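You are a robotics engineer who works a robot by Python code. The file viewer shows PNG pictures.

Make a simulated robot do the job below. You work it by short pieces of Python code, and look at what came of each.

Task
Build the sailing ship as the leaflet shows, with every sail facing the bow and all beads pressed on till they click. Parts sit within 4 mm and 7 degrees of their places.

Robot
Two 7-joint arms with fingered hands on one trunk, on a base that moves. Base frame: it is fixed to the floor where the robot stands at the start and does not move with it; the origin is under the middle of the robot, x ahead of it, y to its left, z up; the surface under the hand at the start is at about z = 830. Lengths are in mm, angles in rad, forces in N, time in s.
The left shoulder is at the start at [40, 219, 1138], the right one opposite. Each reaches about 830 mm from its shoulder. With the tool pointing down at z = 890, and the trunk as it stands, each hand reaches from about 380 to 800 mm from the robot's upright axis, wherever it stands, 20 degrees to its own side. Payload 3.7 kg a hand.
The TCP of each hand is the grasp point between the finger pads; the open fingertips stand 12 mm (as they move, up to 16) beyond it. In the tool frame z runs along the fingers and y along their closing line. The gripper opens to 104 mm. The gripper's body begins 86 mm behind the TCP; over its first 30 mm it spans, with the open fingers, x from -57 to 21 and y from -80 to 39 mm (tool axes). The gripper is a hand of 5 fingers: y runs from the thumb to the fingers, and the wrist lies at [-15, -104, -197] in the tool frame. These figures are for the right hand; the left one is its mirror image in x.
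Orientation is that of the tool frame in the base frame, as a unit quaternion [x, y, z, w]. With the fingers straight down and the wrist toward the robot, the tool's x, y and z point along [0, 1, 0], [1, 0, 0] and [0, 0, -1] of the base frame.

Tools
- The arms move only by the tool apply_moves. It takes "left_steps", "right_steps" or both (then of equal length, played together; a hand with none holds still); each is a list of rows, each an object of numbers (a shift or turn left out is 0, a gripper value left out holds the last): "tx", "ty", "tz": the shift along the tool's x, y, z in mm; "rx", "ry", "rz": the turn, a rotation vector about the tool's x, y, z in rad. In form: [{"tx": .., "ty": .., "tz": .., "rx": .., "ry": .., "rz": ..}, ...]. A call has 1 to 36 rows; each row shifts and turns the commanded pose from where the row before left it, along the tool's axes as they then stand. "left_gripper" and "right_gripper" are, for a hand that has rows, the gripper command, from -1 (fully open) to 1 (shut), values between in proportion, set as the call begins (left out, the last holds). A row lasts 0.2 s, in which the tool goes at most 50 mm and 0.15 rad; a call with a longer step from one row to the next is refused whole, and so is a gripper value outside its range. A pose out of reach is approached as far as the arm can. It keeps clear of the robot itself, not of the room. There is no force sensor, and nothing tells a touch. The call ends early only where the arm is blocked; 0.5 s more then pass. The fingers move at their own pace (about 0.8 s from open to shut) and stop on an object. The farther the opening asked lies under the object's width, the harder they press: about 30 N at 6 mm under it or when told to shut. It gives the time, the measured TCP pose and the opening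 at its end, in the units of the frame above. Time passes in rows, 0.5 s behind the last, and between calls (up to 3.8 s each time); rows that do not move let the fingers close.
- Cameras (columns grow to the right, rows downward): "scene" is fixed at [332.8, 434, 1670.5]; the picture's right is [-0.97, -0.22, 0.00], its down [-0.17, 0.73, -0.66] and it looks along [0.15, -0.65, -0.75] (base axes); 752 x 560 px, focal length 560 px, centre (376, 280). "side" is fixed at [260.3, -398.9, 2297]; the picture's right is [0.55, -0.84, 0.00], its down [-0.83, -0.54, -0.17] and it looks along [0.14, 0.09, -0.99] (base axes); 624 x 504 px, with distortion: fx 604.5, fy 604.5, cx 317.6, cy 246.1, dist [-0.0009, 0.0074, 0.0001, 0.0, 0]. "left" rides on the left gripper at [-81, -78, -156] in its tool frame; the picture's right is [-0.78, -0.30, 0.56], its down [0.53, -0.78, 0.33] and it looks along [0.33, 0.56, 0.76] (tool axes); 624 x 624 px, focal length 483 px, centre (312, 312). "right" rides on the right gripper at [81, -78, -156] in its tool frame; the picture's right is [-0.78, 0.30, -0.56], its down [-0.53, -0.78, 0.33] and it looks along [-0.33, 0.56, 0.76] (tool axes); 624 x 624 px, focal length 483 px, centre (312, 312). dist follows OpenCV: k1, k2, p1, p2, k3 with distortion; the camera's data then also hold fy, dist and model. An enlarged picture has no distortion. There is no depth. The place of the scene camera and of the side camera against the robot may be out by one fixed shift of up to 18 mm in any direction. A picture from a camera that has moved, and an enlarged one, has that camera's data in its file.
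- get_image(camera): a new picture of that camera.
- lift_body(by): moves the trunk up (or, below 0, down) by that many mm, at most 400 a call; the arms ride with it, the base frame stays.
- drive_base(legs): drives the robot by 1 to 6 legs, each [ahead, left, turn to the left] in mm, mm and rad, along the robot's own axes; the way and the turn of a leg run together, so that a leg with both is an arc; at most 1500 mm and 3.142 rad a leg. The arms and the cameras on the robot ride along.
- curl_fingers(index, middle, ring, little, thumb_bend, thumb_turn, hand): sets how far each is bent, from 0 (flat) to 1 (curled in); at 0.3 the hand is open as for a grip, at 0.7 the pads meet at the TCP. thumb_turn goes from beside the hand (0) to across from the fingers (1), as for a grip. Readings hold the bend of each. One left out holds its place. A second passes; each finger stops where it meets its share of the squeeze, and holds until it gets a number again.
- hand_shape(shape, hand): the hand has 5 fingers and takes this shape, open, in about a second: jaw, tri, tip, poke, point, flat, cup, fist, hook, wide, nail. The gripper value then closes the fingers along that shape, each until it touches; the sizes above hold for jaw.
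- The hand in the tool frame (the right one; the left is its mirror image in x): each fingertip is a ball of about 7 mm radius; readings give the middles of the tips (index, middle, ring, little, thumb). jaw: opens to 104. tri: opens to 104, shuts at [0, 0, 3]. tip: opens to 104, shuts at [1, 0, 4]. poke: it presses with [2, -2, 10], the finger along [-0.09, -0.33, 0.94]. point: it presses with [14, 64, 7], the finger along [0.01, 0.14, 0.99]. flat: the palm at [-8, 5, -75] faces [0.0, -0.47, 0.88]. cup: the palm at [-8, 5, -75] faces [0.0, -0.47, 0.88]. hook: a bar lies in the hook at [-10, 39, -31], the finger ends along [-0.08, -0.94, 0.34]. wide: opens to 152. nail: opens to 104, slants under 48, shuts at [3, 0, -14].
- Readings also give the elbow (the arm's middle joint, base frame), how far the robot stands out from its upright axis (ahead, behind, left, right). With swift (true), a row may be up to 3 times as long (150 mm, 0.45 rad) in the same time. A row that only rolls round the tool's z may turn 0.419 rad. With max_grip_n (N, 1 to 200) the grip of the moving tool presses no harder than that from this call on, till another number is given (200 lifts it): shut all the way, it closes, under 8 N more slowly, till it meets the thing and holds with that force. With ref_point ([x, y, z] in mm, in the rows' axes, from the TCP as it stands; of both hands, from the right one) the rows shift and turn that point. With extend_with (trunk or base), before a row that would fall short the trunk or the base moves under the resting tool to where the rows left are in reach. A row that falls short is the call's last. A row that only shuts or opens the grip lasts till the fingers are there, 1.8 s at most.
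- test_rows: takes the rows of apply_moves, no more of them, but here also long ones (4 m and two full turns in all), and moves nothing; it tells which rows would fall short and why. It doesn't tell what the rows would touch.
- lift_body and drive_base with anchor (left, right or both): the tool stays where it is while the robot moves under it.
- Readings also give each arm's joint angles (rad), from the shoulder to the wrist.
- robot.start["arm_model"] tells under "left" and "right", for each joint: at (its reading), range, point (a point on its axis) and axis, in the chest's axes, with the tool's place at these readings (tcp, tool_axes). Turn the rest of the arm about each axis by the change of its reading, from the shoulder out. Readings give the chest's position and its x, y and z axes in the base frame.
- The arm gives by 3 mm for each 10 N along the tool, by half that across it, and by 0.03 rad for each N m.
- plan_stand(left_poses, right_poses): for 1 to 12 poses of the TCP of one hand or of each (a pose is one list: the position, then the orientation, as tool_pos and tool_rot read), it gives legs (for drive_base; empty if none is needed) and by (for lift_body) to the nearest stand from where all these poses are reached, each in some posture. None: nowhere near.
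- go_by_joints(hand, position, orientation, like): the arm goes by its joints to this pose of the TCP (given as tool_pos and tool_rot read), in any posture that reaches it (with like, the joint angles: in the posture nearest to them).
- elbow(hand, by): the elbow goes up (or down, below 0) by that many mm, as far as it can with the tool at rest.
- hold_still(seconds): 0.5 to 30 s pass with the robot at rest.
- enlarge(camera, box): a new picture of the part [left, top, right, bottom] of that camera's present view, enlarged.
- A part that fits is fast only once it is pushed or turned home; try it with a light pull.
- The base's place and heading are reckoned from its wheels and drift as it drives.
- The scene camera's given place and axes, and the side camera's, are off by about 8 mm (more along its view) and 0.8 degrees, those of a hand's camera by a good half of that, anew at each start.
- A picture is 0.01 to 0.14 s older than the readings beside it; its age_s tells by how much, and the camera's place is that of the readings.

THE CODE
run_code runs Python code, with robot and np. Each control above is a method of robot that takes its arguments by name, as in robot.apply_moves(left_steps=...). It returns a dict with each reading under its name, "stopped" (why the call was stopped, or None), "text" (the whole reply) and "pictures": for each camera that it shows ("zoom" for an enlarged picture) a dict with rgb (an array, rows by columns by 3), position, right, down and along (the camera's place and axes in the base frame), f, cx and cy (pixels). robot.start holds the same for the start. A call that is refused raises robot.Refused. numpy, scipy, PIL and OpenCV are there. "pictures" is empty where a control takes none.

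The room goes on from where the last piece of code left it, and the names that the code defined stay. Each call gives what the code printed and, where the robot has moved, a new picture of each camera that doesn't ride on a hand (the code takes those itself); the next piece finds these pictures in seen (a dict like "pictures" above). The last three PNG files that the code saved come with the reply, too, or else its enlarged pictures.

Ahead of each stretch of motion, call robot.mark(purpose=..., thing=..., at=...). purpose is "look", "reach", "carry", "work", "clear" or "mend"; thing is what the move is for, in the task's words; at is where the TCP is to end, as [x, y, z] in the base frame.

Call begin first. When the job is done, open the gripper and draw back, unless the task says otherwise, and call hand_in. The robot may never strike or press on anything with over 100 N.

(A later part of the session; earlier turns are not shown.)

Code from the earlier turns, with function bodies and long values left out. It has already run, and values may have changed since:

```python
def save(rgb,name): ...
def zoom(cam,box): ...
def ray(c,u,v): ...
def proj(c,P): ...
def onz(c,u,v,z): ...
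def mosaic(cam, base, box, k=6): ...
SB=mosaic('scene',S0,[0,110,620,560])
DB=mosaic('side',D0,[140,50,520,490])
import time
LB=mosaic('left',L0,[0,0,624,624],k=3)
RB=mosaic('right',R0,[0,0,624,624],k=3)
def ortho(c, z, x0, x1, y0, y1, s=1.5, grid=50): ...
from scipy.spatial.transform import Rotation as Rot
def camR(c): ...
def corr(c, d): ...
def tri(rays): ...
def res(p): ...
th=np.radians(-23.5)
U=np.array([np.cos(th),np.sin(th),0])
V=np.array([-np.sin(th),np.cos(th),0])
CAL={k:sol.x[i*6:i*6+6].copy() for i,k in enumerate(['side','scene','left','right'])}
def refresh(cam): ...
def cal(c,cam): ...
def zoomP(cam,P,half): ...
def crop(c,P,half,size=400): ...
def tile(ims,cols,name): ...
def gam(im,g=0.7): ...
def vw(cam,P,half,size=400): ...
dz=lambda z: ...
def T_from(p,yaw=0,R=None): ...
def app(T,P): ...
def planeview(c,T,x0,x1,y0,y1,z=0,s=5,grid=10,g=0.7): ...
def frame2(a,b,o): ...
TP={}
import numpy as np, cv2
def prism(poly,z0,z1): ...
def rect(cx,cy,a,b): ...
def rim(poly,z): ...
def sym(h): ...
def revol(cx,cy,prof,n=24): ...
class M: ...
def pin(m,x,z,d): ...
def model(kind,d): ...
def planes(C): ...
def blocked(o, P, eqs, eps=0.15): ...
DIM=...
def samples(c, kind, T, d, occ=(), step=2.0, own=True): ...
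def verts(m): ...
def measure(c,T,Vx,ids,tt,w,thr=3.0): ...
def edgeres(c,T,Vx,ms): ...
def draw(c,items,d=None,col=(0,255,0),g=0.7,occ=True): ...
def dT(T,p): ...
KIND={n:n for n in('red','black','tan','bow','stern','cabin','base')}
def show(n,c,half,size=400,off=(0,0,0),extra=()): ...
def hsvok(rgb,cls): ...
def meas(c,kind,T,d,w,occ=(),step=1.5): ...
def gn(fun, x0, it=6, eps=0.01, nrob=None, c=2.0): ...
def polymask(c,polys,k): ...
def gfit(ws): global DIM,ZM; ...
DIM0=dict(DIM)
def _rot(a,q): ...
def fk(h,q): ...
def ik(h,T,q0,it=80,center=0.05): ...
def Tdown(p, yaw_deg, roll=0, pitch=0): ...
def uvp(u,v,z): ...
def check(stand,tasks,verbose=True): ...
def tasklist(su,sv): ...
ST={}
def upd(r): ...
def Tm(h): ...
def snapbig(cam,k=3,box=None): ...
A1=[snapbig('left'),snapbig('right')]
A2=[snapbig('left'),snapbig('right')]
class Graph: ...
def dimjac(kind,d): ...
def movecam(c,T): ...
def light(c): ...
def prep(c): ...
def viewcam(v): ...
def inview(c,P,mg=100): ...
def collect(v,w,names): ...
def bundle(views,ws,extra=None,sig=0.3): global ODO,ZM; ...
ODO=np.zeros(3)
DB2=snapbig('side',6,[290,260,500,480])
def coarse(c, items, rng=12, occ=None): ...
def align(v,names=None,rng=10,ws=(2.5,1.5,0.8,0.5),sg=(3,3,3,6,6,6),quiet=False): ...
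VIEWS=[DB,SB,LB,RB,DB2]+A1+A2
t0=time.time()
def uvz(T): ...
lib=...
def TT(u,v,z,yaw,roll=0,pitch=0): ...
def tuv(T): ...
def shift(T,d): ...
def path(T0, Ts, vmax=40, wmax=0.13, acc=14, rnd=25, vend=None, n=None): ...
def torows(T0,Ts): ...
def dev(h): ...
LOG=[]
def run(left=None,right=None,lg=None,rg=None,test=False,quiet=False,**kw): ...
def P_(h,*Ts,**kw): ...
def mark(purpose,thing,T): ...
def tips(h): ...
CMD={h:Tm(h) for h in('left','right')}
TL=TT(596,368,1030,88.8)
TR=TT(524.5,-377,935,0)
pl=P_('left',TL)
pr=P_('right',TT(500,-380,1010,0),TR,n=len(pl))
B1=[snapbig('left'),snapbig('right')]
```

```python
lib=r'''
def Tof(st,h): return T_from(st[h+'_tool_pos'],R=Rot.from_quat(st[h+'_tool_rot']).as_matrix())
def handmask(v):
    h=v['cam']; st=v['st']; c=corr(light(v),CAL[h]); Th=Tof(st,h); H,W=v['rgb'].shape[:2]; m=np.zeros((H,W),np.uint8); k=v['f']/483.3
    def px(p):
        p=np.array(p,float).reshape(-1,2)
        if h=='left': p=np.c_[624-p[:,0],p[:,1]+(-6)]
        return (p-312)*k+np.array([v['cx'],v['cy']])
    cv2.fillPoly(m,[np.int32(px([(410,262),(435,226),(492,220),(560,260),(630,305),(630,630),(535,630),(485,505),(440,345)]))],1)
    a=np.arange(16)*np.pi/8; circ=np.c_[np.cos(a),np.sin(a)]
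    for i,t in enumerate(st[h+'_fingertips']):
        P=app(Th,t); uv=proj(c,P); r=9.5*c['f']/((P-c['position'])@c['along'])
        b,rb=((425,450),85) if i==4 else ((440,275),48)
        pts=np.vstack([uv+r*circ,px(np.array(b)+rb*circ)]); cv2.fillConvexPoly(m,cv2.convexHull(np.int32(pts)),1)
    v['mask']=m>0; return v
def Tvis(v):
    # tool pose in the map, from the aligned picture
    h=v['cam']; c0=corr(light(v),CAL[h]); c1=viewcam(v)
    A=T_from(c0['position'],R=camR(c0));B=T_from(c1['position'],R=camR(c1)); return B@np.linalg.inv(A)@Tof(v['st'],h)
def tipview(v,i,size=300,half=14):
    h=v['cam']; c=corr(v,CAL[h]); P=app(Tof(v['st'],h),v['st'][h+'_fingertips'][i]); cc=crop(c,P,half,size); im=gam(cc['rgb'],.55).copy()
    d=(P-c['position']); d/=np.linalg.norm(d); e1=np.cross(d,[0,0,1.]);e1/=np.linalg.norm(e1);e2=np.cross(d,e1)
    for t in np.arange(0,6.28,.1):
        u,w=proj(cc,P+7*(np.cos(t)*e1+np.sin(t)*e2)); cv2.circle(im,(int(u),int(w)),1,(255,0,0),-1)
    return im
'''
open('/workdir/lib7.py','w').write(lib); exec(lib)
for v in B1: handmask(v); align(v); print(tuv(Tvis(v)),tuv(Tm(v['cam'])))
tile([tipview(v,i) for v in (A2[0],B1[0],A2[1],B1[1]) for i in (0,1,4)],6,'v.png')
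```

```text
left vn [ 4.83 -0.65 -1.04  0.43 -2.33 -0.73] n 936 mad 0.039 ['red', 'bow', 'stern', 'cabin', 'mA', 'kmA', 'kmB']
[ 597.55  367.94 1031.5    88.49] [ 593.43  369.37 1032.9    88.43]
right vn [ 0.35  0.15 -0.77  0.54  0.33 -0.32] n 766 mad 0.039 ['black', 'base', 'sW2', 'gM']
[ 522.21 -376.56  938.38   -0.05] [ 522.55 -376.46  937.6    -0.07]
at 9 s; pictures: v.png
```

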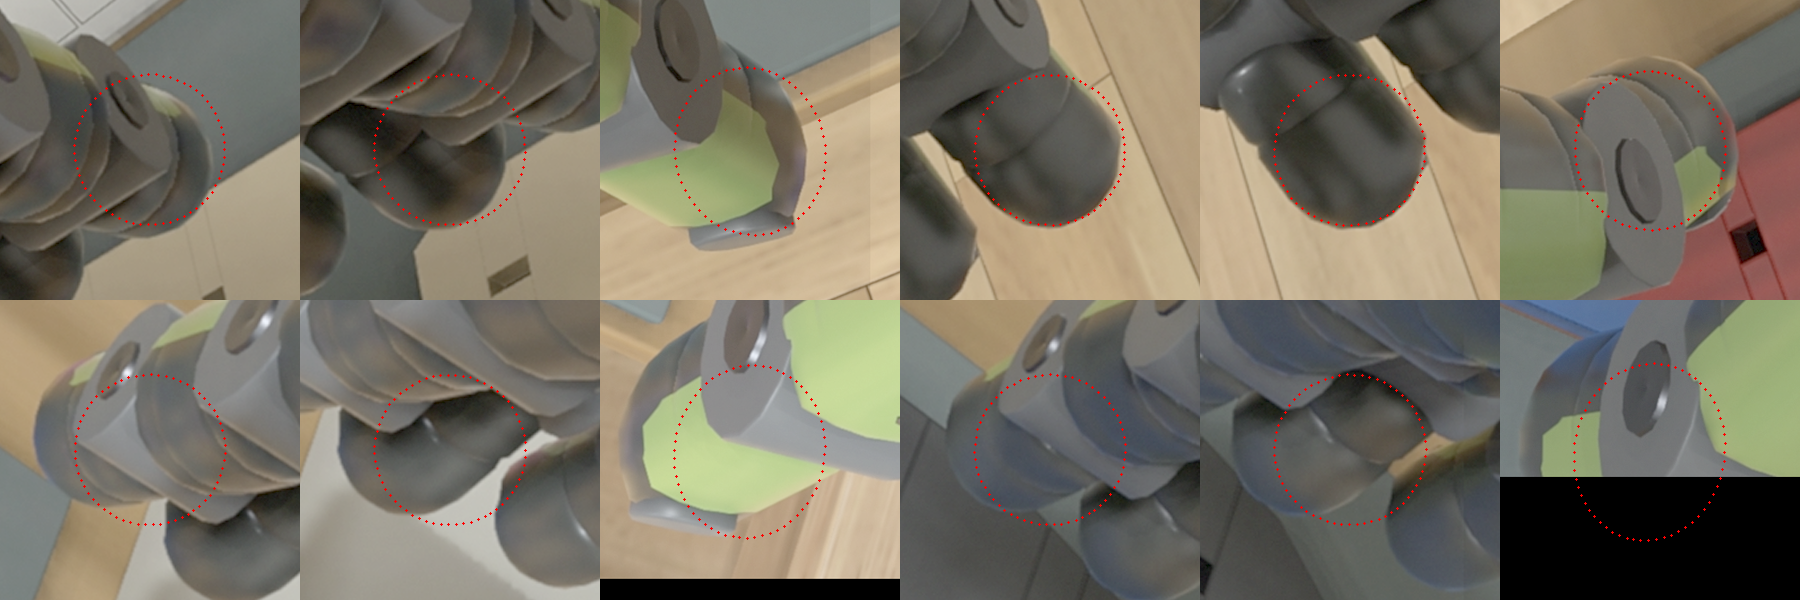

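```python
lib=r'''
def findtip(v,i,rng=5):
    h=v['cam']; c=corr(v,CAL[h]); P=app(Tof(v['st'],h),v['st'][h+'_fingertips'][i]); cc=crop(c,P,16,320)   # 10 px per mm
    f=cv2.GaussianBlur(gam(cc['rgb'],.6).astype(np.float32),(0,0),1.5); gx=cv2.Sobel(f,cv2.CV_32F,1,0);gy=cv2.Sobel(f,cv2.CV_32F,0,1)
    an=np.radians(np.linspace(75,180,30)); n=np.c_[np.cos(an)*(1 if h=='right' else -1),np.sin(an)]
    d=(P-c['position']); d/=np.linalg.norm(d); e1=np.array(c['right'])-d*(d@c['right']); e1/=np.linalg.norm(e1); e2=np.cross(d,e1)
    arc=proj(cc,P+6.9*(n[:,:1]*e1+n[:,1:]*e2)); best=(-1,0)
    for a in range(-rng*10,rng*10+1):
        for b in range(-rng*10,rng*10+1):
            x=(arc[:,0]+a).astype(int);y=(arc[:,1]+b).astype(int)
            s=np.sqrt(np.linalg.norm(gx[y,x]*n[:,:1]+gy[y,x]*n[:,1:],axis=1)).mean()
            if s>best[0]: best=(s,np.array([a,b]))
    im=gam(cc['rgb'],.55).copy()
    for u,w in arc+best[1]: cv2.circle(im,(int(u),int(w)),1,(255,0,0),-1)
    uv=(160+best[1]-np.array([cc['cx'],cc['cy']]))*c['f']/cc['f']+np.array([c['cx'],c['cy']])
    return dict(cam=h,lv=light(v),P=P,uv=uv,off=best[1]/10),im[40:280,40:280]
ROUND=dict(t=8,hm=-50,hf=50,xs=-90,xb=82,hR=40,hW=32,hO=24,redw=19,blackw=24,tanw=29,Bw=55,Bh=24,ylR=80,ylW=64,ylO=48)
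def extra(G):
    for o in TIPOBS:
        def f(ca,o=o):
            c=corr(o['lv'],ca); return (proj(c,o['P'])-o['uv'])*((o['P']-c['position'])@c['along'])/c['f']/0.6
        G.add(['c'+o['cam']],f,rob=2)
    for k,x in ROUND.items(): G.add(['d'+k],lambda d,k=k,x=x:(d+DIM[k]-x)/0.06)
'''
open('/workdir/lib8.py','w').write(lib); exec(lib)
TIPOBS=[];ims=[]
for v in (A2[0],B1[0],A2[1],B1[1]):
    for i in(0,1):
        o,im=findtip(v,i); TIPOBS.append(o); ims.append(im); print(o['off'],end=' ')
tile(ims,8,'v.png')
VIEWS+=B1
G=bundle(VIEWS,[1.0,0.7,0.5],extra)
print(CAL,ODO); print([v['vn'] for v in VIEWS if v['cam'] in('left','right')]); print(G.sd['cleft'],G.sd['cright'])
print({k:round(float(v),2) for k,v in DIM.items()})
for v in B1: print(tuv(Tvis(v)),tuv(Tm(v['cam'])))
print(uvz(TP['base']),uvz(TP['red']),uvz(TP['sW2']))
```

```text
[-1.2  1.4] [-1.7  0.6] [-0.4  0.3] [-0.1  0.4] [-4.  -1.6] [-3.5 -0.8] [-2.9 -1. ] [-4.2 -0.6] w 1.0 ZM 837.33 +- [0.74] mad [0.07, 0.06, 0.05, 0.06, 0.06, 0.05, 0.08, 0.05, 0.09, 0.04, 0.04]
w 0.7 ZM 837.28 +- [0.74] mad [0.07, 0.06, 0.05, 0.06, 0.06, 0.04, 0.08, 0.05, 0.08, 0.04, 0.04]
w 0.5 ZM 837.29 +- [0.74] mad [0.07, 0.06, 0.05, 0.06, 0.06, 0.04, 0.07, 0.05, 0.08, 0.04, 0.04]
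{'side': array([-3.49, 10.36, -8.81,  4.19,  1.53,  2.74]), 'scene': array([ 2.25, -5.64,  4.66, -7.46,  4.38, -8.19]), 'left': array([ 2.92,  0.59, -8.75,  1.58,  1.57, -2.77]), 'right': array([ 1.29, -2.64,  2.42,  8.69,  1.25, -2.68])} [-0.1  -0.59 -2.  ]
[array([-0.31,  0.23, -0.32, -0.07,  0.98,  0.7 ]), array([-0.13,  0.23,  0.84, -1.1 , -0.15, -1.  ]), array([ 0.27,  0.14,  0.39, -0.38, -0.5 , -0.16]), array([ 0.52,  0.13, -0.43,  0.41, -0.26,  1.22]), array([-0.32,  0.06, -1.37,  0.2 ,  1.13, -0.23]), array([ 0.08, -0.19, -0.47,  1.61,  0.64, -0.34]), array([ 1.17, -0.31,  0.7 ,  0.41, -0.62, -1.09]), array([-0.26, -0.15,  0.22,  0.46,  0.14, -0.26])]
[0.4  0.36 0.76 1.2  1.16 1.35] [0.39 0.35 0.93 1.15 1.12 1.35]
{'t': 7.92, 'hm': -50.0, 'hf': 50.0, 'hs': 6.46, 'xs': -90.0, 'sl': 12.72, 'sw': 5.61, 'xb': 82.01, 'bl': 8.62, 'redx0': -103.97, 'redy0': 13.31, 'redx1': -90.06, 'redw': 19.01, 'redx2': 53.72, 'redx3': 82.57, 'redy3': 13.71, 'redx4': 106.06, 'redy4': 1.95, 'blackx0': -109.98, 'blacky0': 16.8, 'blackx1': -96.16, 'blackw': 23.96, 'blackx2': 65.95, 'blackx3': 94.62, 'blacky3': 17.2, 'blackx4': 118.04, 'blacky4': 1.91, 'tanx0': -116.03, 'tany0': 20.28, 'tanx1': -101.92, 'tanw': 29.01, 'tanx2': 78.1, 'tanx3': 106.73, 'tany3': 20.86, 'tanx4': 130.08, 'tany4': 2.05, 'bx0': -12.97, 'by0': 26.93, 'bx1': 24.12, 'by1': 19.87, 'bx2': 45.99, 'by2': 2.03, 'sx0': -26.01, 'sy0': 19.96, 'sx1': -12.08, 'sy1': 28.01, 'sx2': 22.03, 'cx': -0.01, 'cl': 34.01, 'cw': 32.03, 'ch': 13.9, 'Bx0': -123.94, 'Bx1': 126.17, 'Bw': 54.87, 'Bc': 3.9, 'Bh': 23.96, 'Ps': -88.95, 'Pb': 83.12, 'Psl': 12.15, 'Pbl': 8.23, 'Pw': 4.77, 'Psh': 48.25, 'Pbh': 34.13, 'pr': 2.25, 'ph': 6.11, 'hR': 39.98, 'hW': 31.99, 'hO': 24.01, 'so': 13.08, 'si': 6.6, 'yd': 1.16, 'yx': 8.01, 'yt': 3.04, 'yh': 2.46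, 'ylR': 80.0, 'ylW': 64.0, 'ylO': 48.0, 'cx0': 6.49, 'ct': 1.38, 'wbR': 83.7, 'wtR': 72.15, 'wbW': 67.89, 'wtW': 56.25, 'wbO': 51.24, 'wtO': 40.29, 'cz': 0.11, 'mlM': 110.93, 'mlZ': 71.9, 'mlF': 87.94, 'mc': 12.0, 'mh': 13.74, 'mw': 5.99, 'mf': 20.0, 'ko': 16.92, 'kh': 13.75, 'eR': 7.54, 'eH': 13.82, 'e0': 0.77, 'e1': 0.96, 'e2': 0.98, 'e3': 0.87}
[ 594.26  369.72 1031.88   88.48] [ 593.43  369.37 1032.9    88.43]
[ 522.8  -376.23  937.37   -0.05] [ 522.55 -376.46  937.6    -0.07]
[ 525.17 -370.32  861.26  -89.81] [563.23 369.71 837.3   -0.96] [ 441.05 -362.81  837.29  179.71]
at 9 s; pictures: v.png
```

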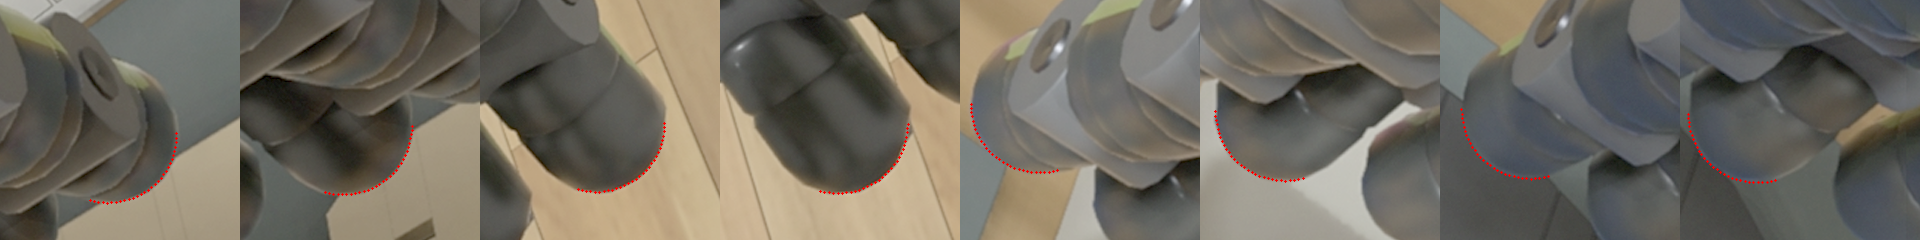

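```python
sh=1.1
TP['base']=dT(TP['base'],[sh,0,0,0,0,0])
for k in('Bx0','Bx1','Ps','Pb'): DIM[k]-=sh; DIM0[k]=DIM[k]
ROUND.update(Ps=-90,Pb=82,Bx0=-125,Bx1=125)
OFF={}
def setoff(v):
    h=v['cam']; OFF[h]=(Tvis(v),CMD[h].copy())
def C_(h,T):
    # command that brings the true tool to T, going by the last look
    Tv,Tc=OFF[h]; R=Tc[:3,:3]@Tv[:3,:3].T; return T_from(T[:3,3]+Tc[:3,3]-Tv[:3,3],R=R@T[:3,:3])
for v in B1: setoff(v)
b=uvz(TP['base']); Tg=TT(b[0],-378,849.5,b[3]+90)
mark('reach','blue base plate',Tg)
run(right=P_('right',C_('right',shift(Tg,dz(45))),C_('right',Tg),vmax=25,vend=6,rnd=10))
v=handmask(snapbig('right')); align(v); print(tuv(Tvis(v)),tuv(Tg)); VB=v
tile([cv2.resize(gam(v['rgb']),(600,600),interpolation=cv2.INTER_AREA),vw('scene',uvp(465,-378,860),45,600)],2,'v.png')
```

```text
right t 10.9 rows 7 cmd [ 526.88 -378.77  847.13    0.24] dev [-2.27  0.59  0.57 -6.23  1.26  1.73] w 118.3
right vn [ 0.08  0.24 -0.32 -0.35  2.56  0.44] n 443 mad 0.028 ['black', 'base']
[ 524.36 -378.65  848.14    0.26] [ 525.18 -378.    849.5     0.19]
at 11 s; pictures: scene, side, v.png
```

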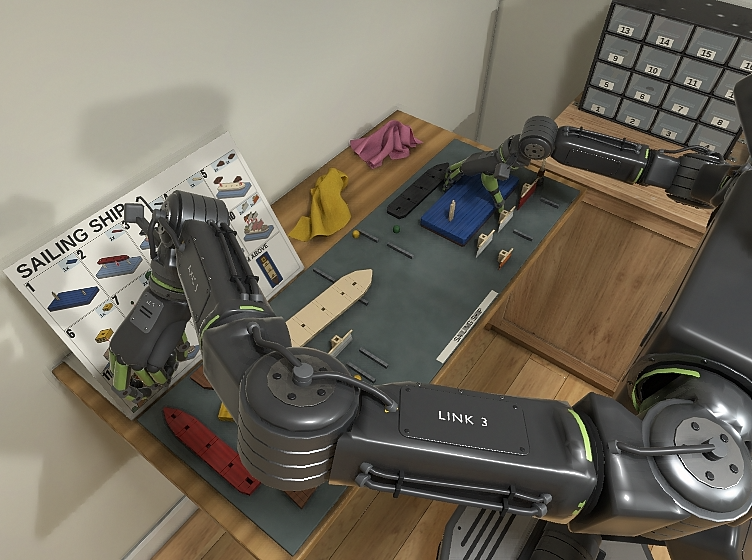

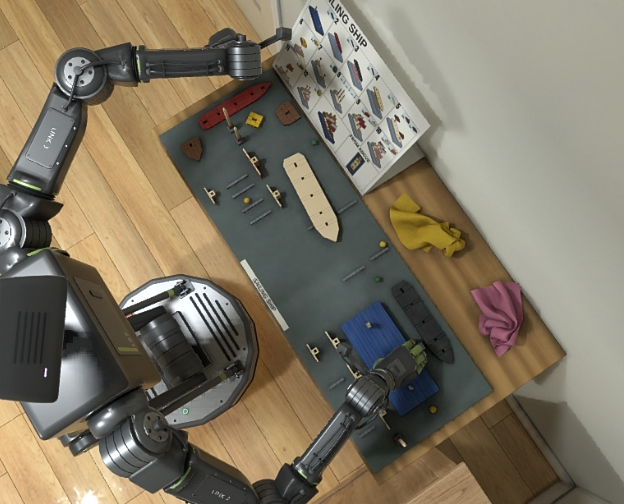

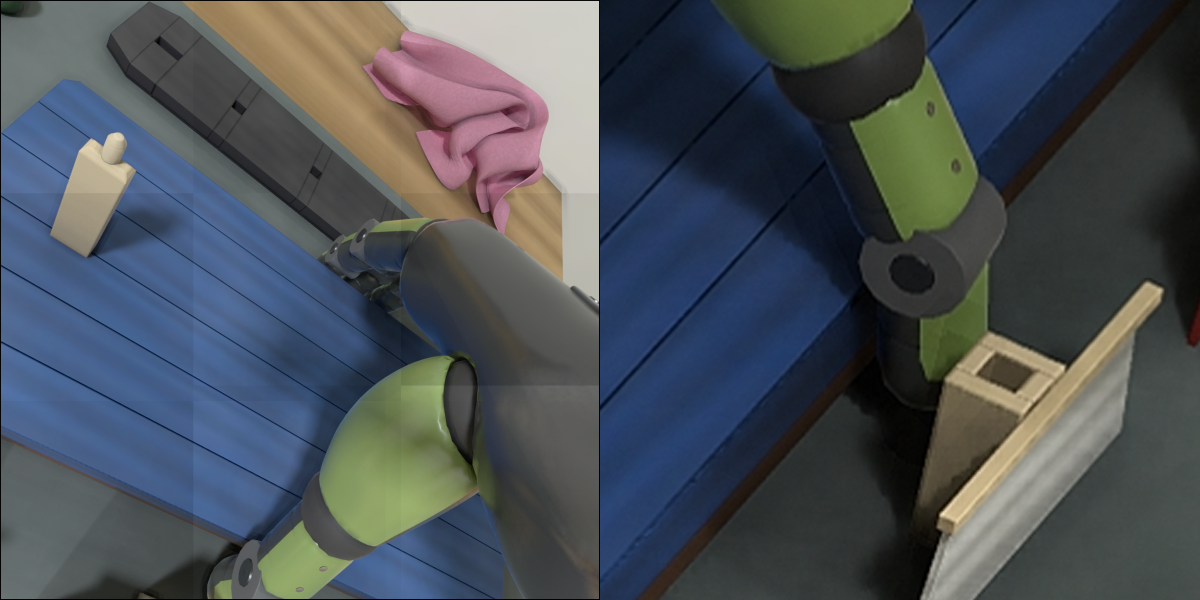

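```python
run(right=[CMD['right']],rg=-0.36)
print(tips('right'))
mark('carry','blue base plate',shift(CMD['right'],dz(48)))
run(right=P_('right',shift(CMD['right'],dz(48)),vmax=16,acc=5,vend=8))
print(tips('right'))
v=handmask(snapbig('right'))
tile([cv2.resize(gam(v['rgb']),(600,600),interpolation=cv2.INTER_AREA),vw('scene',uvp(525,-370,890),140,600)],2,'v.png')
```

```text
right t 12.2 rows 1 cmd [ 526.88 -378.77  847.13    0.24] dev [-4.32 -0.2   2.47 -5.14  2.93  4.51] w 100.6
[[  5.7  61.5  -0.1]
 [-11.4  61.1   2.7]
 [-27.9  61.1  -0.4]
 [-42.4  55.3 -17. ]
 [  0.9 -58.6   1.1]]
right t 14.0 rows 6 cmd [ 526.88 -378.77  895.13    0.24] dev [-0.86  0.11  2.47 -7.33 -0.41  0.06] w 104.5
[[  5.6  59.5   2.3]
 [-11.5  58.9   4.2]
 [-27.4  59.4  -0.1]
 [-43.2  56.6 -19.1]
 [  0.1 -58.8   1.5]]
at 14 s; pictures: scene, side, v.png
```

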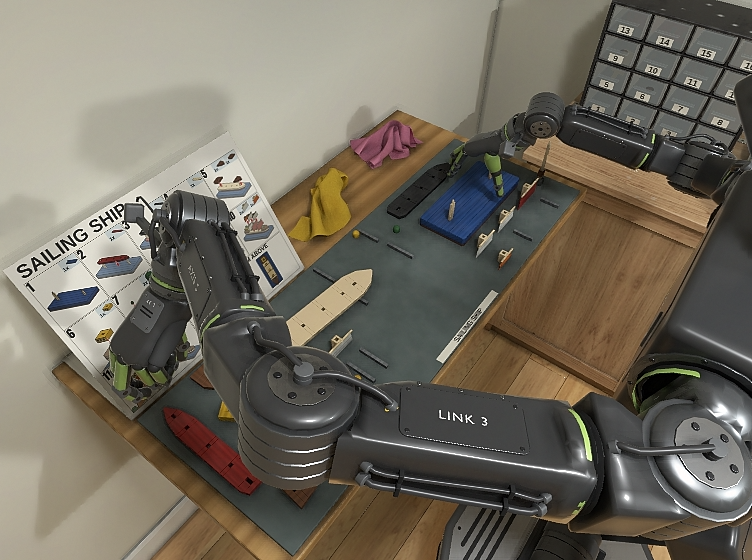

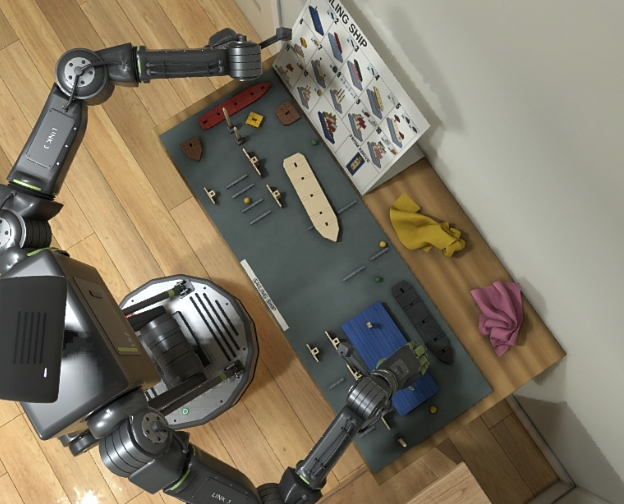

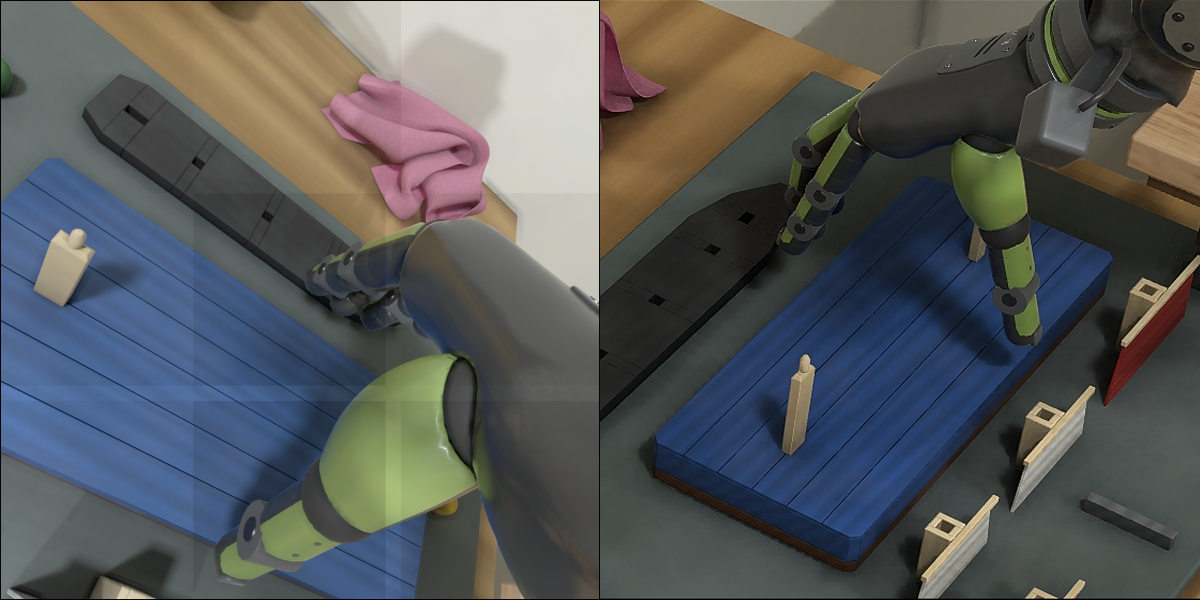

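```python
lib=r'''
def fit(kind,T,cams,ws=(2.5,1.5,0.8,0.5,0.4),sg=(3,3,3,50,50,50),occ=(),rng=0,T0=None,quiet=False,step=1.0):
    # pose of one part from calibrated pictures; sg: how far it may stray from T0 (mm, mrad, in its own axes)
    T0=T.copy() if T0 is None else T0; Vx=verts(model(kind,DIM)); sg=np.array(sg,float)
    if rng:
        c=cams[0]; s,z=coarse(c,[(kind,T)],rng,occ); T=shift(T,s[0]*np.array(c['right'])+s[1]*np.array(c['down']))
    D=np.linalg.inv(T0)@T; x=np.r_[D[:3,3],Rot.from_matrix(D[:3,:3]).as_rotvec()*1000]
    for w in ws:
        MS=[meas(prep(c),kind,dT(T0,x),DIM,w,occ,step) for c in cams]; nr=sum(len(m[0]) for m in MS)
        sc=[1/0.15/np.sqrt(max(len(m[0])/40,1))*(1 if c['cam'] in('left','right') else 0.5) for c,m in zip(cams,MS)]
        def fun(x): return np.concatenate([edgeres(c,dT(T0,x),Vx,m)*m[3]*s for c,m,s in zip(cams,MS,sc)]+[x/sg])
        x,C,r=gn(fun,x,it=6,nrob=nr,c=max(w*0.4,0.15)*np.mean(sc))
    T=dT(T0,x)
    if not quiet: print('fit',kind,'d',x,'sd',np.sqrt(np.diag(C)),'n',[len(m[0]) for m in MS],'mad',[round(float(np.median(np.abs(edgeres(c,T,Vx,m)))),3) if len(m[0]) else None for c,m in zip(cams,MS)])
    return T
'''
open('/workdir/lib9.py','w').write(lib); exec(lib)
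TPold={k:t.copy() for k,t in TP.items()}
for w in VIEWS: w['TP0']=TPold
align(v,['black','gM','sW2'])
cs=zoomP('scene',uvp(525,-370,860),130)
T=fit('base',TP['base'],[cs],ws=(6,5,4,3,2,1,.6),sg=(10,10,.1,1,1,100))
T=fit('base',T,[cs,viewcam(v)],ws=(2,1,.6),sg=(10,10,.1,1,1,100)); print(uvz(TP['base']),uvz(T))
T2=fit('sailW',TP['sW2'],[zoomP('scene',TP['sW2'][:3,3],50)],sg=(10,10,.1,1,1,100))
tile([draw(cs,[('base',T)]),gam(crop(viewcam(VB),uvp(580,-380,858),45,560)['rgb'],.5)],2,'v.png')
```

```text
right vn [ 1.2  -0.4  -0.08 -0.58  1.23 -1.66] n 364 mad 0.031 ['black', 'gM', 'sW2']
fit base d [ 1.06  1.09 -0.01 -0.11 -0.06 -2.93] sd [0.19 0.09 0.1  0.95 0.81 1.04] n [644] mad [0.118]
fit base d [ 0.07  0.02  0.01 -0.44 -0.41 -0.24] sd [0.04 0.04 0.06 0.82 0.58 0.59] n [644, 298] mad [0.136, 0.043]
[ 525.18 -371.42  861.26  -89.81] [ 526.29 -372.54  861.26  -89.99]
fit sailW d [ 0.08 -0.14 -0.    0.01  0.04 -0.39] sd [0.08 0.21 0.1  0.99 0.98 2.95] n [312] mad [0.053]
at 14 s; pictures: v.png
```

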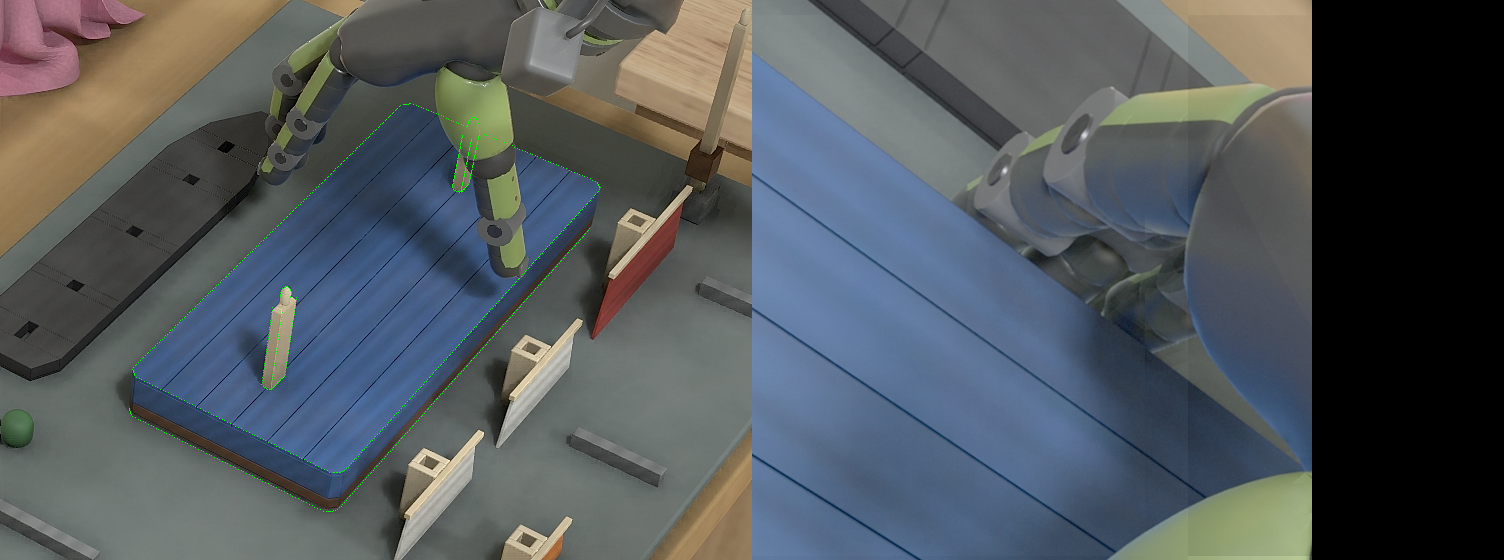

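```python
def sideview(v,x,y0=-90,y1=90,z0=-110,z1=20,s=4):
    h=v['cam']; c=corr(v,CAL[h]); Th=Tof(v['st'],h)
    Tp=Th@T_from([x,0,0],R=np.array([[0,1,0],[0,0,-1],[-1,0,0.]]).T)
    return planeview(c,Tp,y0,y1,-z1,-z0,0,s,10,.55)
cs=zoomP('scene',Tm('right')[:3,3]+dz(40),90)
Th=Tvis(v); Tp=Th@T_from([14,0,0],R=np.array([[0,1,0],[0,0,-1],[-1,0,0.]]).T)
tile([sideview(v,15),planeview(cs,Tp,-90,90,-20,110,0,4,10,.55)],2,'v.png')
print(ST['right_bend'])
```

```text
[0.3, 0.3, 0.31, 0.3, 0.33, 0.97]
at 14 s; pictures: v.png
```

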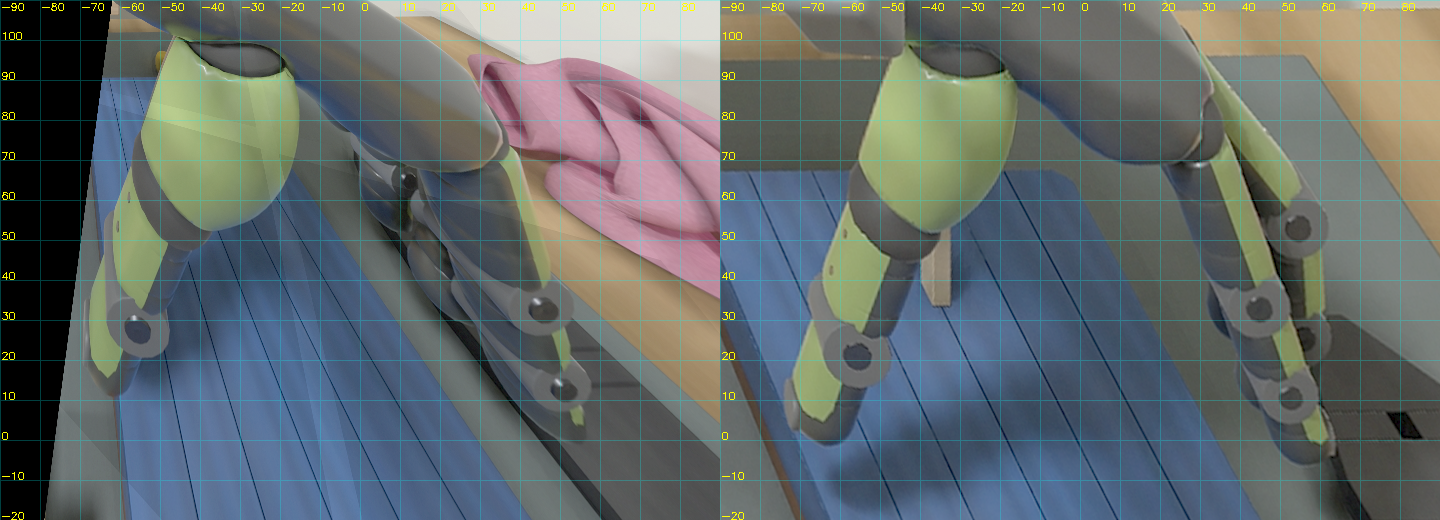

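```python
TP['base']=T
setoff(v)
b=uvz(TP['base']); Tg=TT(b[0],b[1]-2,857.5,b[3]+90)
mark('mend','blue base plate',Tg)
run(right=P_('right',shift(C_('right',Tg),dz(0.7)),vmax=14,acc=5,vend=5),rg=-0.6)
run(right=[CMD['right']],rg=-0.1)
print(tips('right'),ST['right_bend'])
def look2(P,half=90):
    w=handmask(snapbig('right')); cs=zoomP('scene',P,half); return w,cs
w,cs=look2(uvp(525,-370,870),130); align(w,['black','gM'])
print(tuv(Tvis(w)))
T1=fit('base',TP['base'],[cs,viewcam(w)],ws=(4,3,2,1,.6),sg=(10,10,10,100,100,100)); print(uvz(T1))
tile([draw(cs,[('base',T1)]),gam(crop(viewcam(w),uvp(545,-375,858),80,560)['rgb'],.5)],2,'v.png')
```

```text
right t 15.4 rows 6 cmd [ 526.54 -373.69  854.72   -0.02] dev [-1.81 -1.49  2.28 -3.85  1.07 -2.53] w 121.4
right t 16.5 rows 1 cmd [ 526.54 -373.69  854.72   -0.02] dev [-2.86 -1.84  4.08 -5.52  2.16  0.24] w 100.7
[[  5.6  61.    2. ]
 [-10.6  59.8   3. ]
 [-28.2  60.   -1. ]
 [-43.2  55.3 -17.7]
 [  0.2 -59.9   0.4]] [0.29, 0.3, 0.3, 0.33, 0.3, 0.97]
right vn [ 1.65  0.34  0.    0.8   1.3  -0.94] n 277 mad 0.025 ['black', 'gM']
[ 524.12 -377.14  859.78    0.03]
fit base d [ 0.01  0.1  -0.03  0.18  0.36  0.21] sd [0.04 0.05 0.11 1.4  0.95 0.72] n [519, 270] mad [0.213, 0.043]
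[ 526.39 -372.55  861.23  -89.98]
at 17 s; pictures: scene, side, v.png
```

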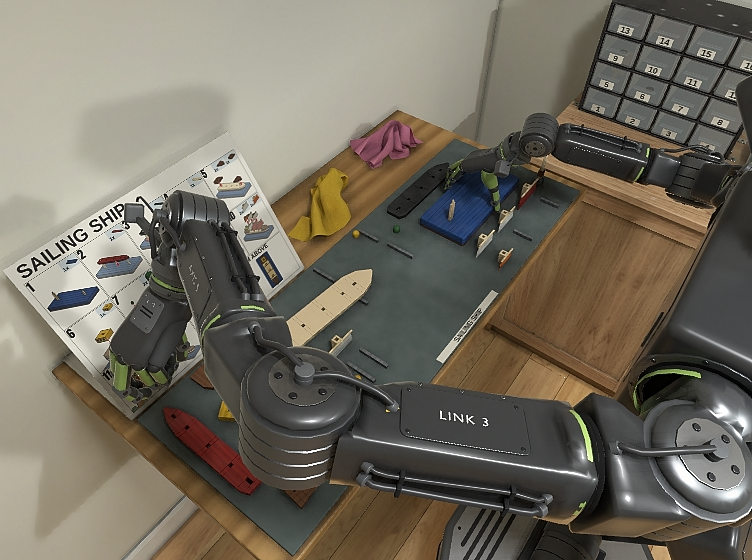

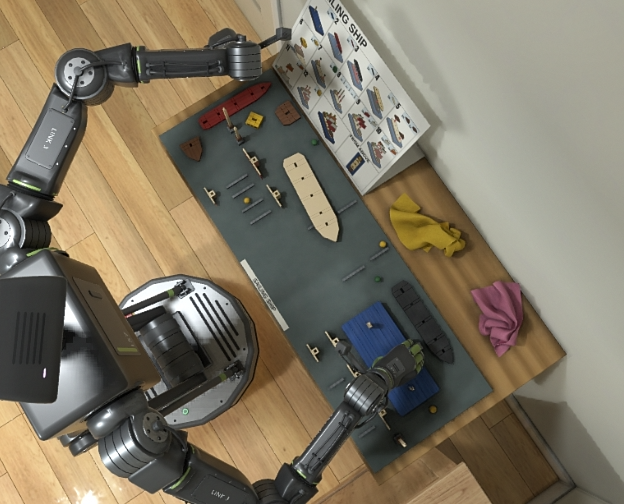

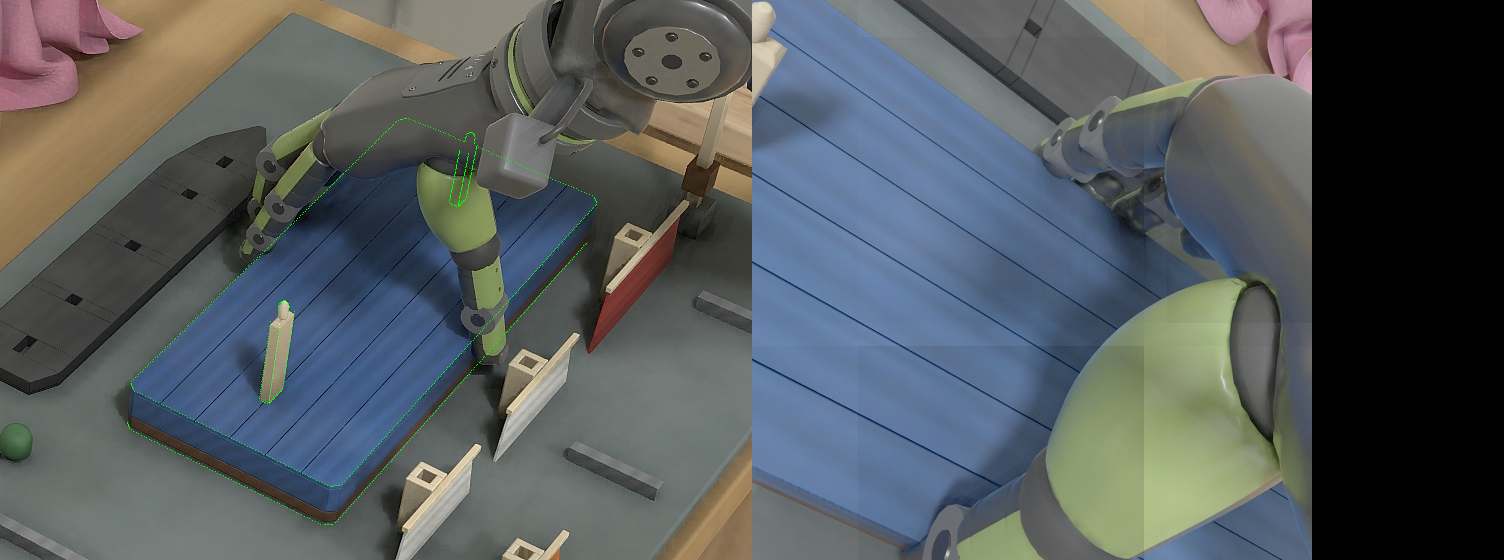

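```python
Tv0=Tvis(w)
run(right=P_('right',shift(CMD['right'],dz(8)),vmax=3,acc=3,vend=3))
print(tips('right'),ST['right_bend'])
w,cs=look2(uvp(525,-370,870),130); align(w,['black','gM'])
print(tuv(Tvis(w)),tuv(Tv0))
T1=fit('base',TP['base'],[cs,viewcam(w)],ws=(6,4,3,2,1,.6),sg=(10,10,10,100,100,100)); print(uvz(T1))
tile([draw(cs,[('base',T1)]),gam(crop(viewcam(w),uvp(545,-375,858),80,560)['rgb'],.5)],2,'v.png')
```

```text
right t 17.6 rows 4 cmd [ 526.54 -373.69  862.72   -0.02] dev [-2.69 -1.22  0.08 -2.76  2.74 -0.85] w 106.0
[[  5.6  61.    2. ]
 [-10.6  59.8   3. ]
 [-26.3  59.8  -1.3]
 [-43.2  55.3 -17.7]
 [  0.4 -61.    0.6]] [0.29, 0.3, 0.3, 0.33, 0.36, 0.97]
right vn [ 0.76  0.66  1.18  0.78  0.21 -1.96] n 283 mad 0.027 ['black', 'gM']
[ 524.39 -376.27  862.19    0.03] [ 524.12 -377.14  859.78    0.03]
fit base d [ -0.1   -0.26   3.21   9.29 -15.12 -10.71] sd [0.04 0.06 0.12 1.45 1.02 0.7 ] n [501, 255] mad [0.189, 0.053]
[ 526.03 -372.44  864.47  -90.61]
at 18 s; pictures: scene, side, v.png
```

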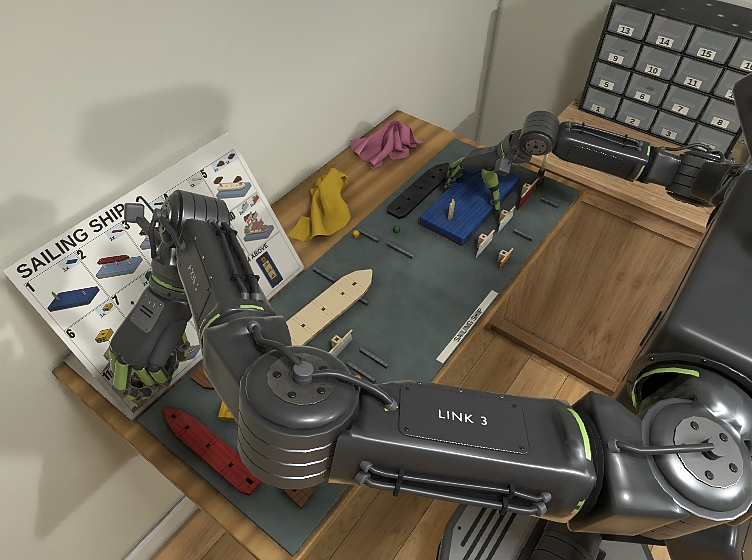

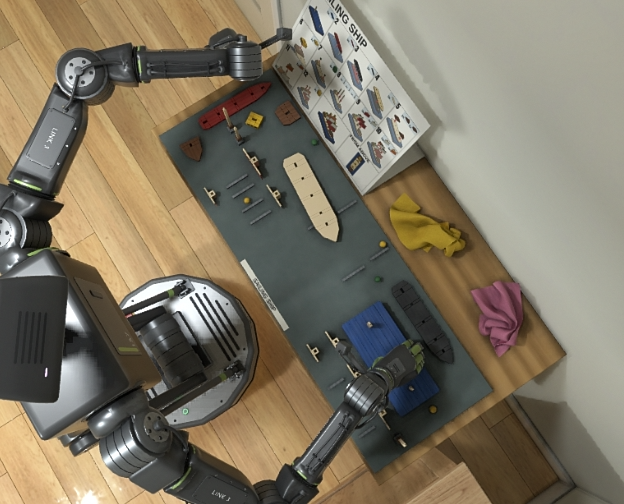

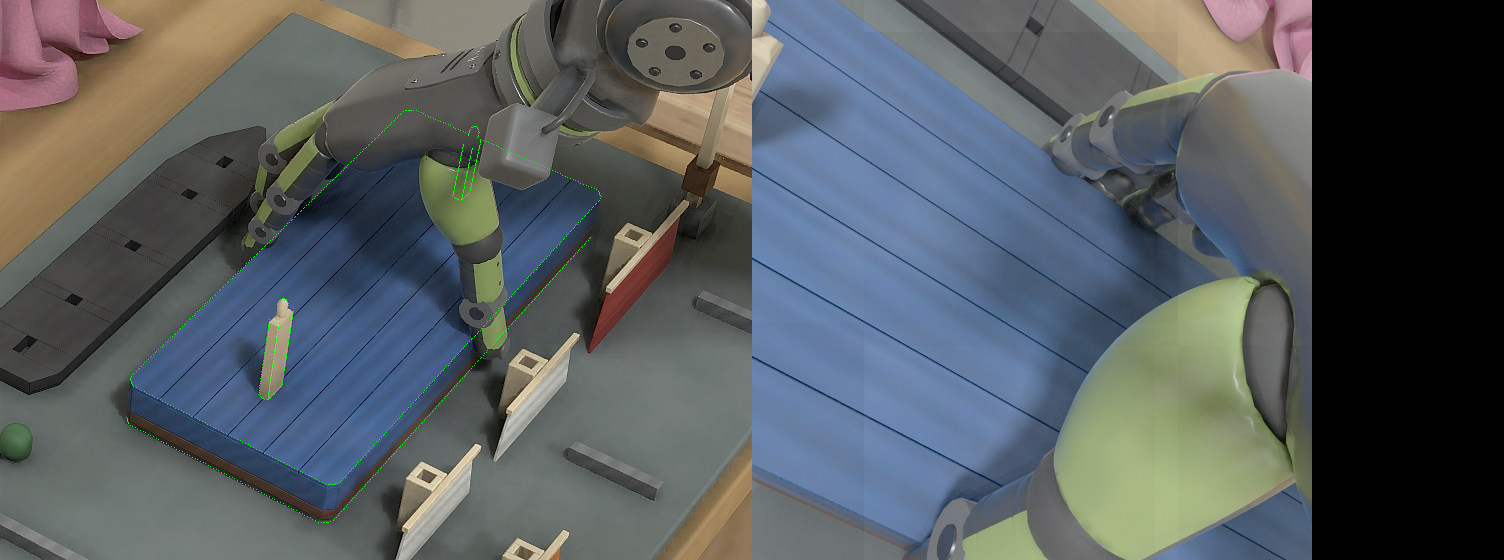

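```python
mark('carry','blue base plate',TT(465,-62,858,0))
Th0=Tm('right'); 
run(right=P_('right',shift(CMD['right'],dz(23)),vmax=7,acc=3,vend=3))
print(tips('right'),ST['right_bend'])
w,cs=look2(uvp(525,-370,880),130); align(w,['black','gM'])
T2=fit('base',shift(T1,dz(22)),[cs,viewcam(w)],ws=(6,4,3,2,1,.6),sg=(10,10,10,100,100,100)); print(uvz(T2),T2[:3,2]@U*1000,T2[:3,2]@V*1000,tuv(Tvis(w)))
tile([draw(cs,[('base',T2)])],1,'v.png')
```

```text
right t 19.3 rows 6 cmd [ 526.54 -373.69  885.72   -0.02] dev [-1.76 -0.6   2.18 -3.85  1.07 -0.86] w 81.2
[[  5.8  48.9   4. ]
 [-11.3  48.9   3.4]
 [-27.1  49.1   0. ]
 [-42.5  49.5 -15.3]
 [ -0.3 -48.3   2.2]] [0.38, 0.38, 0.38, 0.38, 0.39, 0.99]
right vn [ 1.64  0.47  0.71  0.5  -2.37 -0.58] n 284 mad 0.03 ['black', 'gM']
fit base d [ -0.66  -3.36   1.66 -83.2  -10.76 -26.62] sd [0.07 0.05 0.11 2.65 0.83 0.89] n [212, 58] mad [0.244, 0.161]
[ 522.66 -371.71  888.09  -92.11] 74.78101527456552 24.43644017838276 [ 525.25 -375.68  887.9     0.01]
at 19 s; pictures: scene, side, v.png
```

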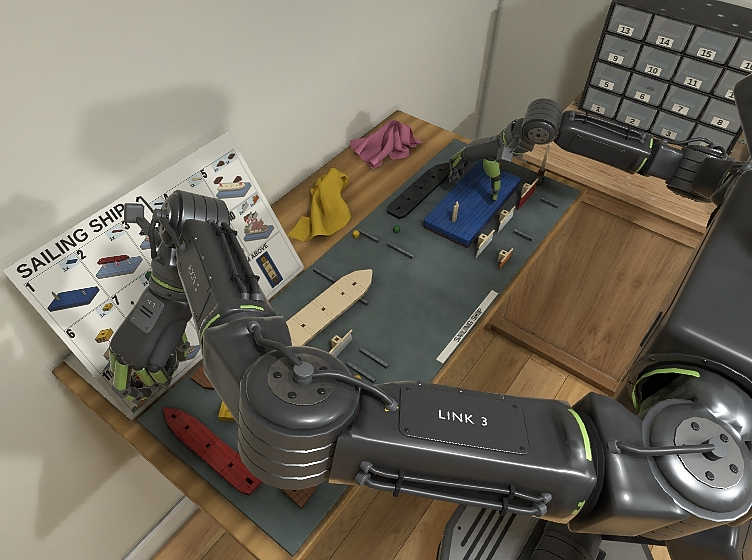

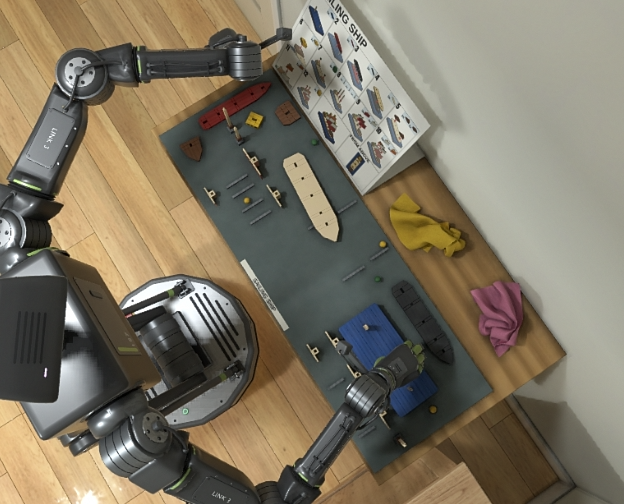

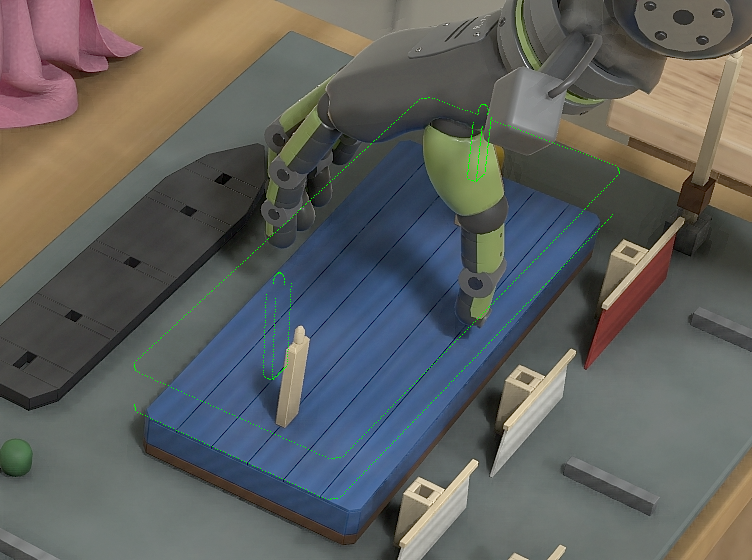

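```python
T=fit('base',shift(TP['base'],-7*U),[cs],ws=(8,6,5,4,3,2,1,.6),sg=(15,15,.1,1,1,100))
T=fit('base',T,[cs,viewcam(w)],ws=(2,1,.6),sg=(10,10,.1,1,1,100)); print(uvz(TP['base']),uvz(T)); TP['base']=T
for n in('sW1','sW2','sRR'): fit(KIND[n],TP[n],[zoomP('scene',TP[n][:3,3],50)],sg=(10,10,.1,1,1,100))
b=uvz(T); su,sv=b[0],b[1]
def seeds(h):
    s=1 if h=='right' else -1
    return [np.array([1.4,.6,-1.5,1.5,1,-1.2,1.2]),np.array([0.5,.9,-0.3,1.8,0.8,-1.3,0.3]),np.array([1.3,.8,-1.4,1.5,2,-1.2,-1.2])]
def score(stand,t):
    su,sv,hd,zc=stand; Ci=np.linalg.inv(T_from(uvp(su,sv,zc),th+np.radians(hd))); name,h,u,v,z,yaws=t; best=-999
    for yaw in np.atleast_1d(yaws):
        for q0 in seeds(h):
            q,e,mg,p=ik(h,Ci@TT(u,v,z,yaw),q0,it=35); best=max(best,mg if e<2 else -e)
            if best>0.35: return best
    return best
tl=[('red','left',595,370,845,90),('red pl','left',su,sv-32,925,0),('black','right',641,-346,845,0),('blk pl','right',su,sv,925,0),
('tan','left',591,60,850,-7),('stern','left',660,275,845,0),('stn pl','left',su,sv+90,925,-90),('bow','left',412,339,845,-6),('bow pl','left',su,sv-90,915,0),
('cabin','left',581,305,845,[32,-58]),('gL','left',674,172,845,[-20,30]),('mA','left',521,318,930,[0,-90]),('mA pl','left',su,sv,1000,[0,-90]),('sRL','left',521,207,870,-90),('sOL','left',390,197,860,-90),
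('sailL','left',su,sv,1030,0),('yR','right',542,-523,845,[0,30]),('gM','right',609,-201,845,[30,70]),('mF','right',438,-531,900,0),('mF pl','right',su,sv-50,1000,[0,90]),('sW1','right',441,-268,870,0),('sO2','right',389,-259,860,0),('sailR','right',su,sv,1050,90)]
print(' '*24,' '.join(f'{t[0][:6]:>6s}' for t in tl))
for st in [(80,-150,-25,1208),(60,-200,-10,1208),(60,-250,0,1208),(40,-200,-20,1208),(100,-220,-10,1208),(20,-260,-10,1208),(80,-180,-15,1208)]:
    o=[score(st,t) for t in tl]; print(f'{str(st):24s}',' '.join(f'{x:6.2f}' if x>0 else f'{x:6.0f}' for x in o))
```

```text
fit base d [-0.28  0.52 -0.01  0.    0.11 29.57] sd [0.2  0.1  0.1  0.95 0.83 1.12] n [603] mad [0.113]
fit base d [ 0.2   0.17 -0.12  0.16  0.46  0.31] sd [0.04 0.04 0.07 0.83 0.6  0.66] n [607, 359] mad [0.197, 0.057]
[ 526.29 -372.54  861.26  -89.99] [ 519.99 -372.45  861.13  -88.28]
fit sailW d [ 0.09 -0.07 -0.    0.02  0.01  0.01] sd [0.08 0.19 0.1  0.99 0.98 2.99] n [315] mad [0.05]
fit sailW d [ 0.1  -0.13 -0.    0.01  0.04 -0.74] sd [0.08 0.21 0.1  0.99 0.98 2.94] n [310] mad [0.057]
fit sailR d [ 0.06  0.04 -0.    0.03  0.01 -0.74] sd [0.08 0.24 0.1  0.99 0.97 2.3 ] n [359] mad [0.06]
                            red red pl  black blk pl    tan  stern stn pl    bow bow pl  cabin     gL     mA  mA pl    sRL    sOL  sailL     yR     gM     mF  mF pl    sW1    sO2  sailR
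(80, -150, -25, 1208)      0.73   0.35   0.51   0.68   0.37   0.86   0.66   0.31   0.24   0.64   0.89   0.47   0.87   0.48   0.40   0.30   0.97   0.34   0.57   0.66   0.47   0.32   0.52
(60, -200, -10, 1208)      0.69   0.29   0.75   0.53   0.64   1.00   0.89   0.64   0.08   0.94   1.02   0.76   0.39   0.59   0.56   0.38   0.79   0.53   0.34   0.48   0.42   0.29   0.64
(60, -250, 0, 1208)        0.65   0.25   0.88   0.41   0.84   0.73   0.80   0.62   0.05   1.01   0.85   1.05   0.35   0.51   0.61   0.35   0.60   0.63   0.16   0.78   0.39   0.27   0.74
(40, -200, -20, 1208)      0.77   0.42   0.42   0.77   0.60   0.94   0.79   0.55   0.31   0.88   0.98   0.56   0.36   0.42   0.54   0.35   0.98   0.22   0.55   0.73   0.61   0.46   0.55
(100, -220, -10, 1208)     0.72   0.33   0.78   0.38   0.52   0.96   0.69   0.61   0.15   0.86   0.98   0.64   0.73   0.53   0.56   0.34   0.62   0.55   0.19   0.73   0.33   0.23   0.71
(20, -260, -10, 1208)      0.48   0.48   0.49   0.73   0.87   0.57   0.97   0.48   0.29   0.98   0.75   0.90   0.44   0.48   0.47   0.42   0.91   0.25   0.41   0.65   0.55   0.44   0.65
(80, -180, -15, 1208)      0.68   0.32   0.71   0.52   0.49   0.95   0.76   0.52   0.12   0.78   0.96   0.57   0.72   0.51   0.59   0.33   0.82   0.51   0.37   0.48   0.38   0.26   0.61
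at 19 s; pictures: 340_zoom.png, 341_zoom.png, 342_zoom.png
```

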